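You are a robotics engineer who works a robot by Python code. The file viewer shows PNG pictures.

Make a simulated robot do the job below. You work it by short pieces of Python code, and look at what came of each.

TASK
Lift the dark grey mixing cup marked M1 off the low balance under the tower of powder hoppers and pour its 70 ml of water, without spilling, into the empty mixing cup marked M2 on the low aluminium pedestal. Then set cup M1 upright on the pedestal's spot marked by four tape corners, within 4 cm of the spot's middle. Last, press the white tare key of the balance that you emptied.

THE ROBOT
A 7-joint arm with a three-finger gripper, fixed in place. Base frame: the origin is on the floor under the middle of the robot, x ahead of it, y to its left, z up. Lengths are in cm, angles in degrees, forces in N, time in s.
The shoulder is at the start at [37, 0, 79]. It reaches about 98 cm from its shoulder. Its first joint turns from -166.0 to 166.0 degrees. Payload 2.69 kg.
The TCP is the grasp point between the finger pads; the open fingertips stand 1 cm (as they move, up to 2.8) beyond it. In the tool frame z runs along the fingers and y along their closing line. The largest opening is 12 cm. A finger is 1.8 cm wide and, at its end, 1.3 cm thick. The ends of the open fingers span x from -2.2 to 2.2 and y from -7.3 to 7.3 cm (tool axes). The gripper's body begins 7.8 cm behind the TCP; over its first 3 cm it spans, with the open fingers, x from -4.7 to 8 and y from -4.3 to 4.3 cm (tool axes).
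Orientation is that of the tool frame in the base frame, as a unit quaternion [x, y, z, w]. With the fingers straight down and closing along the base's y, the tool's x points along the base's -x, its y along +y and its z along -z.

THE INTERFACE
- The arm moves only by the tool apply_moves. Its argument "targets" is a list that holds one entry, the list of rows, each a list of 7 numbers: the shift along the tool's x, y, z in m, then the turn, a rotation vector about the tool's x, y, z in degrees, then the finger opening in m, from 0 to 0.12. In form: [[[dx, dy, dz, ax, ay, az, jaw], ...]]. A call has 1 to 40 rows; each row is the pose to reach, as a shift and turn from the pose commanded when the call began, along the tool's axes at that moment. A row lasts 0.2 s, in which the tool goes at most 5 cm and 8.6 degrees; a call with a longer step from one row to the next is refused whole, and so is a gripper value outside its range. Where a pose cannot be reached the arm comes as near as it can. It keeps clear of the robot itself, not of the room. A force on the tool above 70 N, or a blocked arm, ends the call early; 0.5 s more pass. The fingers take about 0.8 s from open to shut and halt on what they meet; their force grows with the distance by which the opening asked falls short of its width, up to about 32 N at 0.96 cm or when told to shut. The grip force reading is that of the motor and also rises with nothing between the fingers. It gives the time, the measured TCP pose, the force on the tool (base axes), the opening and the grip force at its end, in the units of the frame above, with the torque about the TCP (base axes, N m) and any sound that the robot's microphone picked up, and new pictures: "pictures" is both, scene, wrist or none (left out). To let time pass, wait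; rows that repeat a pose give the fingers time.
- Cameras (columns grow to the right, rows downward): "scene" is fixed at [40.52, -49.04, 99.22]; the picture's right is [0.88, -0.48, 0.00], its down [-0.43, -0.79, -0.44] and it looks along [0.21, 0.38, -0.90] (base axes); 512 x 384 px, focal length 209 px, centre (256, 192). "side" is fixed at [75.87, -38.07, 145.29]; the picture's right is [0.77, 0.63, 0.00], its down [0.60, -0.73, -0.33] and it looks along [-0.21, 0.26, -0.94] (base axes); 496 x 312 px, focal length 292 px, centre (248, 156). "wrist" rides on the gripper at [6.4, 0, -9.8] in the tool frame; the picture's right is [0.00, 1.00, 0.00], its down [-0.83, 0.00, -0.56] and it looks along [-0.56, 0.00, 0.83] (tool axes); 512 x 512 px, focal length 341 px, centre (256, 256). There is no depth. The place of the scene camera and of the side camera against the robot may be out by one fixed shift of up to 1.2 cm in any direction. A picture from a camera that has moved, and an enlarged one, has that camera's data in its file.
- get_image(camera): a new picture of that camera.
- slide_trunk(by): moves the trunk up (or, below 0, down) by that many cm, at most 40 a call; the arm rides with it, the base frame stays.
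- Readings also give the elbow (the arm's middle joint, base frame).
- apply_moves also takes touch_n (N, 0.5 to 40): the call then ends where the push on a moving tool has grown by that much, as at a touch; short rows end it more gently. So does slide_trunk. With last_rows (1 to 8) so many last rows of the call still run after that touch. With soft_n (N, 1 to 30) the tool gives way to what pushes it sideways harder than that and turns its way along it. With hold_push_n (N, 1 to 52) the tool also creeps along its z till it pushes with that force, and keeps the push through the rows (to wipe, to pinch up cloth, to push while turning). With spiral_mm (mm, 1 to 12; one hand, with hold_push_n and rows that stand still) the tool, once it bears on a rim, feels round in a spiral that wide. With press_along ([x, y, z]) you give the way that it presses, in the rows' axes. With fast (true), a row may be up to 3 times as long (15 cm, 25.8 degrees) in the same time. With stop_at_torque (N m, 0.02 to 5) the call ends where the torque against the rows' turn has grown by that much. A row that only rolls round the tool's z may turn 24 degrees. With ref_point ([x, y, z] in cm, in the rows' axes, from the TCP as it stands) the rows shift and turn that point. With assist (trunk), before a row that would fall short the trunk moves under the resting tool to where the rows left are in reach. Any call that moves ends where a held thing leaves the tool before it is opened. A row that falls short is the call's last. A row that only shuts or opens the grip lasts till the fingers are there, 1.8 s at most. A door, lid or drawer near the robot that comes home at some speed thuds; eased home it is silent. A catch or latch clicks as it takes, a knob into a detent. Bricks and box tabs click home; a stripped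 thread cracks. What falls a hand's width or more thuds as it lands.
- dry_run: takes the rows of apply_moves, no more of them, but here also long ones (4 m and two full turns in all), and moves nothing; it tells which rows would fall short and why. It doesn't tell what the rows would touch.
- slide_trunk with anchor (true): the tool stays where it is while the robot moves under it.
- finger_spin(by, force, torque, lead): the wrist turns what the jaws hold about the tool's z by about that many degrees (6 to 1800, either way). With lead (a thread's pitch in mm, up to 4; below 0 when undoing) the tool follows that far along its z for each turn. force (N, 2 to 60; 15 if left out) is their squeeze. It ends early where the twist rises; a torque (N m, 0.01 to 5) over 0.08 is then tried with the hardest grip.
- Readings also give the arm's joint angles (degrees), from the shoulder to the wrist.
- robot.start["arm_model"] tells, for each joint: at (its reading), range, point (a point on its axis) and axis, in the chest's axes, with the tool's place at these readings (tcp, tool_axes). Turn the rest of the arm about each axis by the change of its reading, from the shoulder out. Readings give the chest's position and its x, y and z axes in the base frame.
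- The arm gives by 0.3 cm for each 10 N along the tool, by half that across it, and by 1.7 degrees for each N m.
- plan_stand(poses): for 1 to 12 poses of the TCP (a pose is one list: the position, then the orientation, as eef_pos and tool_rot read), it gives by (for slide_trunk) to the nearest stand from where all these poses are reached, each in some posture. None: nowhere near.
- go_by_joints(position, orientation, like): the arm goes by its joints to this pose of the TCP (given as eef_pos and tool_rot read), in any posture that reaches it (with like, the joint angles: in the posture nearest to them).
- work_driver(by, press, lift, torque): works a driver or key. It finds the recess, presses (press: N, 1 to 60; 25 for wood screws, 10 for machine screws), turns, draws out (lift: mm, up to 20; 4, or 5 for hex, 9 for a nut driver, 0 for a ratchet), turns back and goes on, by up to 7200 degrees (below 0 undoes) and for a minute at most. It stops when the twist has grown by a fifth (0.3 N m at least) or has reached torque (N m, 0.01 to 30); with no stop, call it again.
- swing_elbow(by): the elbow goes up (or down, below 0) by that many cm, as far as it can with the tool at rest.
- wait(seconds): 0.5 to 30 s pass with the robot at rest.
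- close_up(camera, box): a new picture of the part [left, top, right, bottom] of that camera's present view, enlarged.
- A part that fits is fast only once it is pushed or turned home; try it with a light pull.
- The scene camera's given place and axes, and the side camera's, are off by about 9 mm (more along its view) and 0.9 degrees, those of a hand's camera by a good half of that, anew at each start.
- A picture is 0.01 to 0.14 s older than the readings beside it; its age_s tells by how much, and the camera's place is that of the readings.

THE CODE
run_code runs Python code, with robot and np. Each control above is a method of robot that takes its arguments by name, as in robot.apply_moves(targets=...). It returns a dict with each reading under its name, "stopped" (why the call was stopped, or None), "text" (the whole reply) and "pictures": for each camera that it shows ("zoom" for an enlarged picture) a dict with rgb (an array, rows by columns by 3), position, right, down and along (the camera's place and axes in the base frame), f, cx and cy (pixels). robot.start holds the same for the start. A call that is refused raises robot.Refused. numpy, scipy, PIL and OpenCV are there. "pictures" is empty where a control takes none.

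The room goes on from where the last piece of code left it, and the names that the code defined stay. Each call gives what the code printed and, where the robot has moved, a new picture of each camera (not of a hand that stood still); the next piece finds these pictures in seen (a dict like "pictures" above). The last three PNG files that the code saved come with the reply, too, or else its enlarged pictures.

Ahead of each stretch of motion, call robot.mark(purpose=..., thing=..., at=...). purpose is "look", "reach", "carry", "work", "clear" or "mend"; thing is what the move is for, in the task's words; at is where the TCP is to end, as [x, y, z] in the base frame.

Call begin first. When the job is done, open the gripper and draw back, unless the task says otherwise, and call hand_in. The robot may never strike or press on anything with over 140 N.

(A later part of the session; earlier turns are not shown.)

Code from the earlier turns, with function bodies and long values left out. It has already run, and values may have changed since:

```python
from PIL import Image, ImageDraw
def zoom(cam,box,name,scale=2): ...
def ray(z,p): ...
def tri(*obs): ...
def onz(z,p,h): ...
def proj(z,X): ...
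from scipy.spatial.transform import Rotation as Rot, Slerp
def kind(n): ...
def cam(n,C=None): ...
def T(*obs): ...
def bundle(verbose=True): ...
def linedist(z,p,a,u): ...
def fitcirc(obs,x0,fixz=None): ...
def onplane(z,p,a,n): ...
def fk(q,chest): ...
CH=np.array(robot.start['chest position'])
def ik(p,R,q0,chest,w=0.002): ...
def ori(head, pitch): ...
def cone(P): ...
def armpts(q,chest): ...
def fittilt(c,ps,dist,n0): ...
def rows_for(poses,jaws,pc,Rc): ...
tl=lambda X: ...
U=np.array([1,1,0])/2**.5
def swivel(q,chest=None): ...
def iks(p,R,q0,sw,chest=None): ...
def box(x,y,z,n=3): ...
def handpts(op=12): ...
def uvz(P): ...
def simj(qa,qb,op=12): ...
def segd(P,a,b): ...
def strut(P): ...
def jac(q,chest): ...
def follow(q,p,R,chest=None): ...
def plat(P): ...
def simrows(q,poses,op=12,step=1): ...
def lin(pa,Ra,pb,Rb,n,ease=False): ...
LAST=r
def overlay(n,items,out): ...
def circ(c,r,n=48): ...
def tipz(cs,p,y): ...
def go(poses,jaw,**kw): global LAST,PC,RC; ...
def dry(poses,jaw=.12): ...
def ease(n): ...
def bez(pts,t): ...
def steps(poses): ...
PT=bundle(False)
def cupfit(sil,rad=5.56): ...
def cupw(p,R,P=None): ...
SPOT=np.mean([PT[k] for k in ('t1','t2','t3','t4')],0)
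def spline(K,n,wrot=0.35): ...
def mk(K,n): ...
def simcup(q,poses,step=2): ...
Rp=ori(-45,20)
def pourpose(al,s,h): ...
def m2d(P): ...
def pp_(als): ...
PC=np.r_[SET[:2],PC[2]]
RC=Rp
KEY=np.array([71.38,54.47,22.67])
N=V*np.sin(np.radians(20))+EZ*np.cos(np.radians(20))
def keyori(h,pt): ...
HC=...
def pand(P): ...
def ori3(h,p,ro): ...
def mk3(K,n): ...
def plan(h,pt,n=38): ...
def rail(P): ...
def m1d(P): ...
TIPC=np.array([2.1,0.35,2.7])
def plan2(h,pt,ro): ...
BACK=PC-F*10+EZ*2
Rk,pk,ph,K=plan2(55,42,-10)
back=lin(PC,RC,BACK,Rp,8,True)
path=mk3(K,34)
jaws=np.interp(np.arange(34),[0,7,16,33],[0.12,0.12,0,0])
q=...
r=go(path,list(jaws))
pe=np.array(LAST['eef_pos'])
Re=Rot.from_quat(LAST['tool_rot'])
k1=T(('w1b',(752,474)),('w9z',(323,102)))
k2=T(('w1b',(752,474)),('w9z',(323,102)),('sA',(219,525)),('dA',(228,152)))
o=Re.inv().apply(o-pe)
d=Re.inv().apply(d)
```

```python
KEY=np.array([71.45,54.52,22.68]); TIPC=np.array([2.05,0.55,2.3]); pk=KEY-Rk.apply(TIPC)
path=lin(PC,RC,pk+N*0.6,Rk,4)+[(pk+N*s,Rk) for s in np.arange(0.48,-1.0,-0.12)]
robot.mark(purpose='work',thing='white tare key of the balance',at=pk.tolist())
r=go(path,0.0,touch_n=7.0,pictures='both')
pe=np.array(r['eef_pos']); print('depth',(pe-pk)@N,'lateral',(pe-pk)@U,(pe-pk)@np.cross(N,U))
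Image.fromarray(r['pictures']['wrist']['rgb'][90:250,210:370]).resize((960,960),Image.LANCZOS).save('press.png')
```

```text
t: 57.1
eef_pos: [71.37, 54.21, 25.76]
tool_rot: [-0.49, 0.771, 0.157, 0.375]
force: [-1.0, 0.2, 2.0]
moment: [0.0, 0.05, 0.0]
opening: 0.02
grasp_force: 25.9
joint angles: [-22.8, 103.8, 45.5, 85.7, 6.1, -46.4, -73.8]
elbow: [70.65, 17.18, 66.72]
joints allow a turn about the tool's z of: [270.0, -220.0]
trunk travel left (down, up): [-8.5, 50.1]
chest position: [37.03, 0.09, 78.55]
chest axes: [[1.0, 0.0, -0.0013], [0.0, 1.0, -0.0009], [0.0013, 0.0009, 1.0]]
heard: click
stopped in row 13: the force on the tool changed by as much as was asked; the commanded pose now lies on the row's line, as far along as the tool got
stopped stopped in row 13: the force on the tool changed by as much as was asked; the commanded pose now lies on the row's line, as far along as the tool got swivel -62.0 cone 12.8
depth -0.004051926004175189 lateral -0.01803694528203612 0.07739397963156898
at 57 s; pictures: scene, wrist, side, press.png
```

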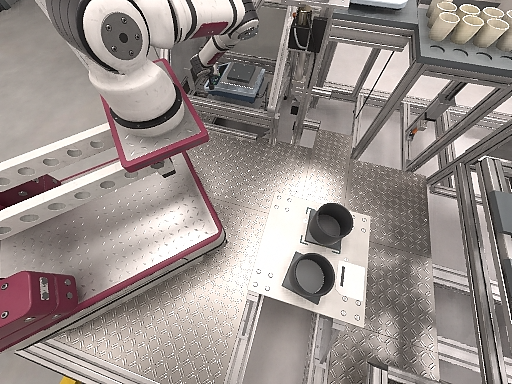

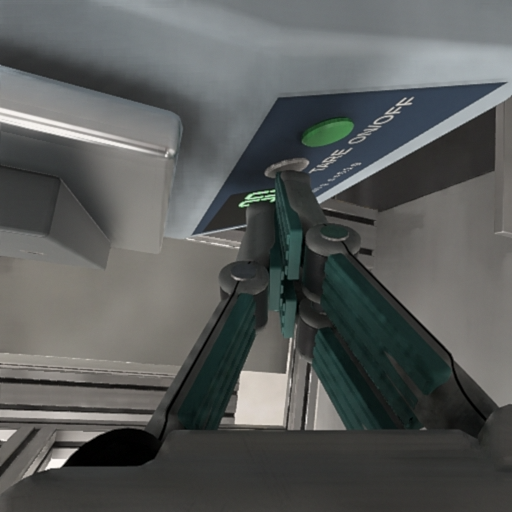

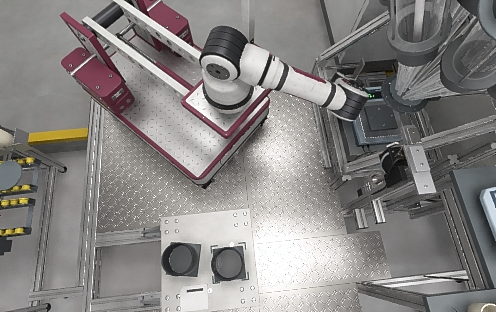

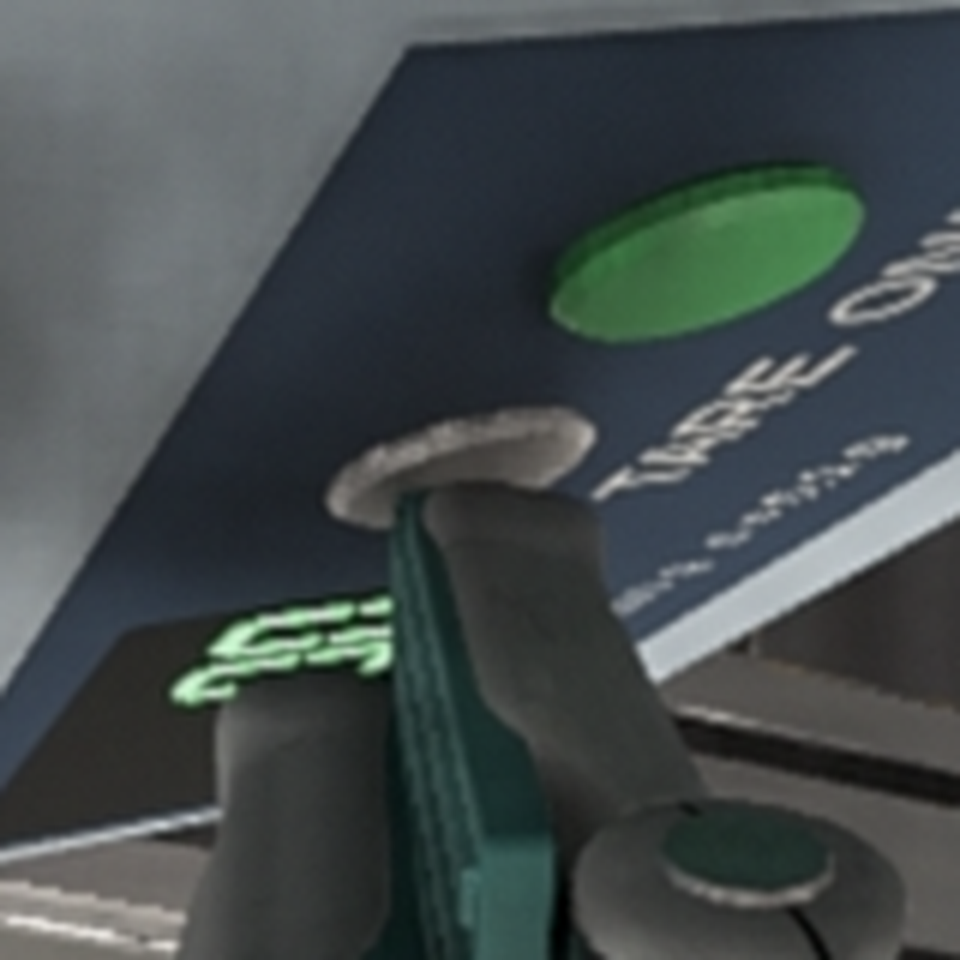

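```python
RC=Rk
END=np.array([68.5,33,36.5])
K=[[*PC,55,42,-10],[*(pk+N*2.2-Rk.apply([0,0,0.5])),55,42,-10],[*(pk+N*3.5-Rk.apply([0,0,4.5])),55,41,-9],[*END,46,30,-3]]
path=mk3(K,14); jaws=np.interp(np.arange(14),[0,5,12,13],[0,0,0.12,0.12]); q=np.array(LAST['joint angles']); m=[]
for (p,R),j in zip(path,jaws):
    q=follow(q,p,R); A=armpts(q,CH); H=R.apply(np.vstack([HC,handpts(j*100)]) if j>0 else HC)+p
    m.append([strut(H).min(),strut(A).min(),rail(H).min(),pand(H).min(),cone(A).min(),cone(H).min()])
m=np.min(m,0); print(m,steps(path)); dry(path)
assert m[1]>8 and m[4]>9.5 and m[3]>1.5 and m[2]>2
robot.mark(purpose='clear',thing='white tare key of the balance',at=END.tolist())
r=go(path,list(jaws))
zoom('side',[336,80,416,150],'dBal'); zoom('scene',[236,185,396,335],'sP4'); zoom('side',[140,200,300,312],'dP4')
cs_=[T(('sP3',p),('dP3',q_))[0] for p,q_ in [((413,124),(790,240)),((605,385),(571,522))]]
print('M1 off spot middle',(np.mean(cs_,0)-SPOT)[:2],cs_)
```

```text
[13.05  8.77  3.25  2.23 10.96  7.83] (np.float64(2.746933059520397), np.float64(2.6474146691954643))
dry: every row is in reach
t: 60.5
eef_pos: [68.5, 32.99, 36.48]
tool_rot: [-0.36, 0.788, 0.184, 0.465]
force: [-0.3, -0.2, -0.2]
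moment: [-0.02, 0.0, 0.0]
opening: 11.97
grasp_force: 0.1
joint angles: [4.1, 99.3, 35.5, 128.5, -18.2, -80.4, -61.6]
elbow: [75.05, -0.51, 69.22]
joints allow a turn about the tool's z of: [260.0, -220.0]
trunk travel left (down, up): [-8.5, 50.1]
chest position: [37.04, 0.05, 78.53]
chest axes: [[1.0, -0.0001, -0.0014], [0.0001, 1.0, -0.0005], [0.0014, 0.0005, 1.0]]
stopped None swivel -64.0 cone 24.8
M1 off spot middle [ 0.09 -0.26] [array([ 70.58, -34.4 ,  27.71]), array([ 70.73, -50.89,  28.21])]
at 61 s; pictures: scene, wrist, side, dBal.png, sP4.png, dP4.png
```

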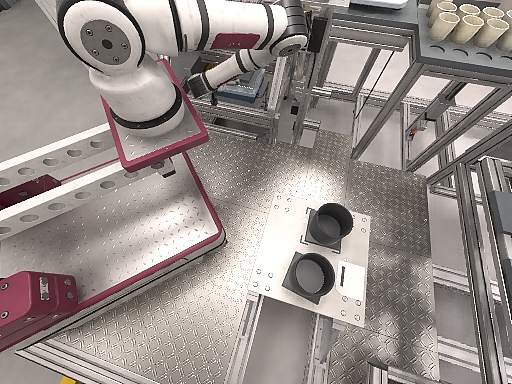

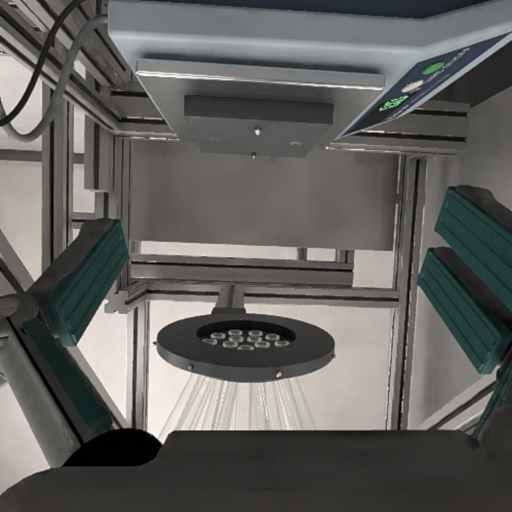

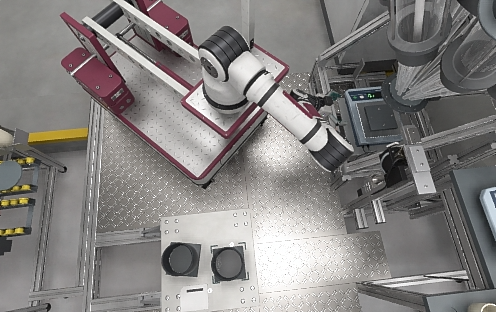

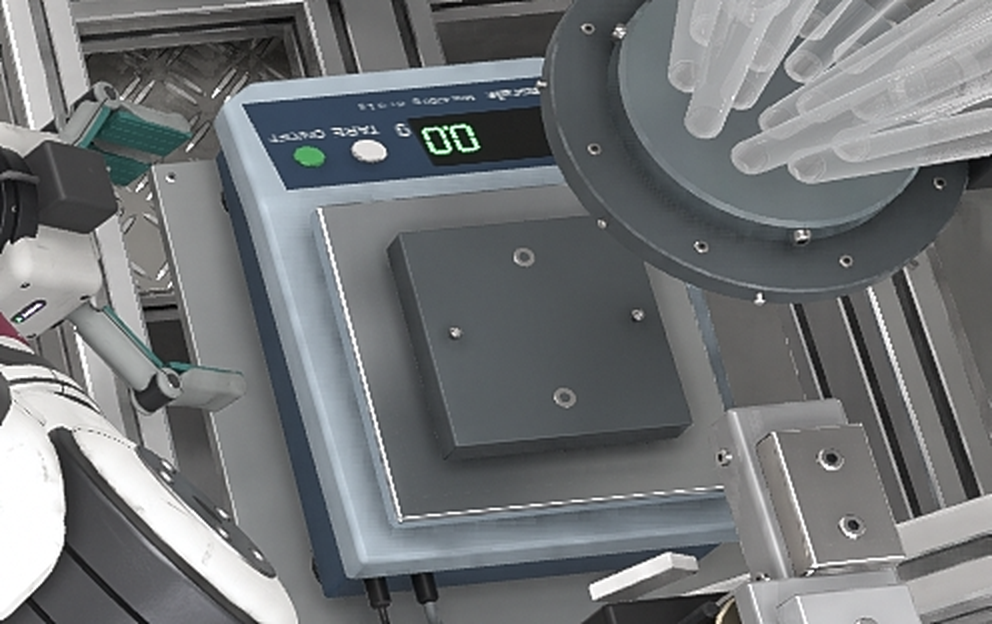

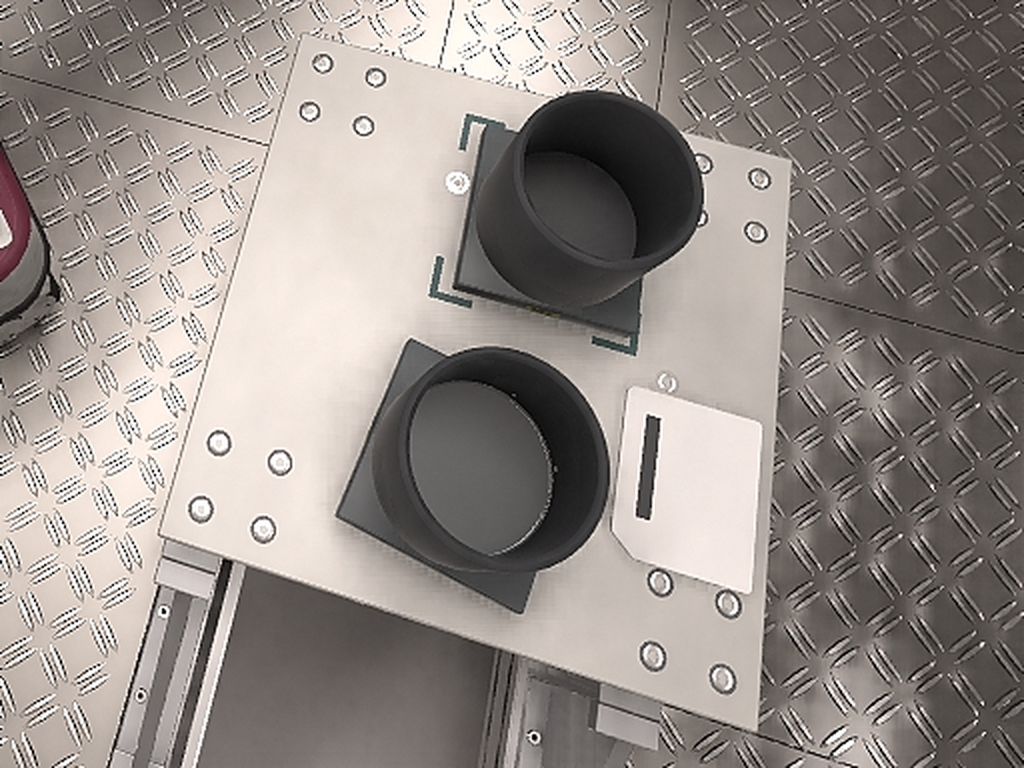

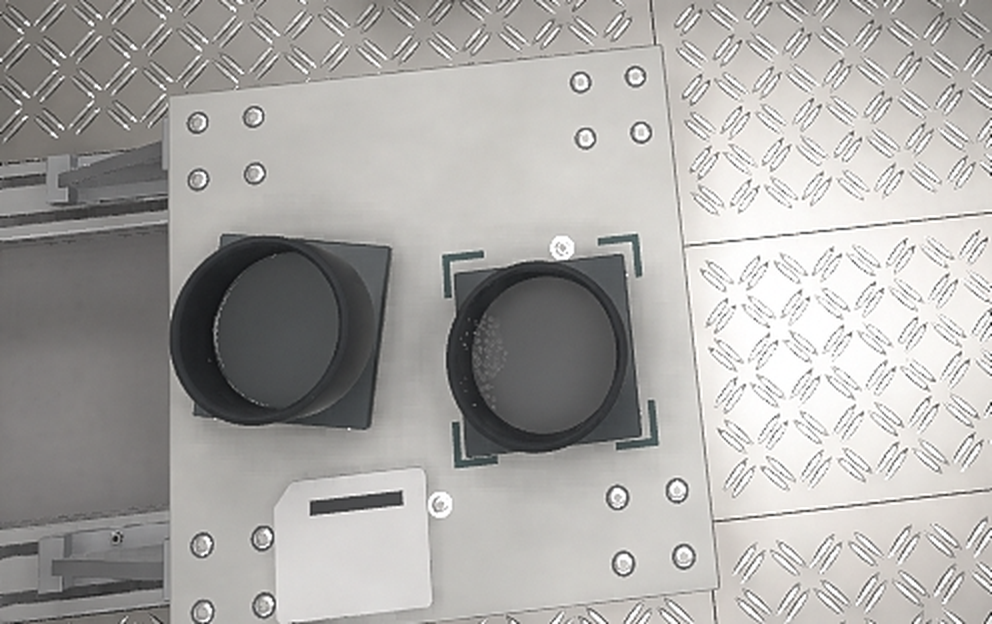

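Request:
hand_in()

```text
Handed in.
```

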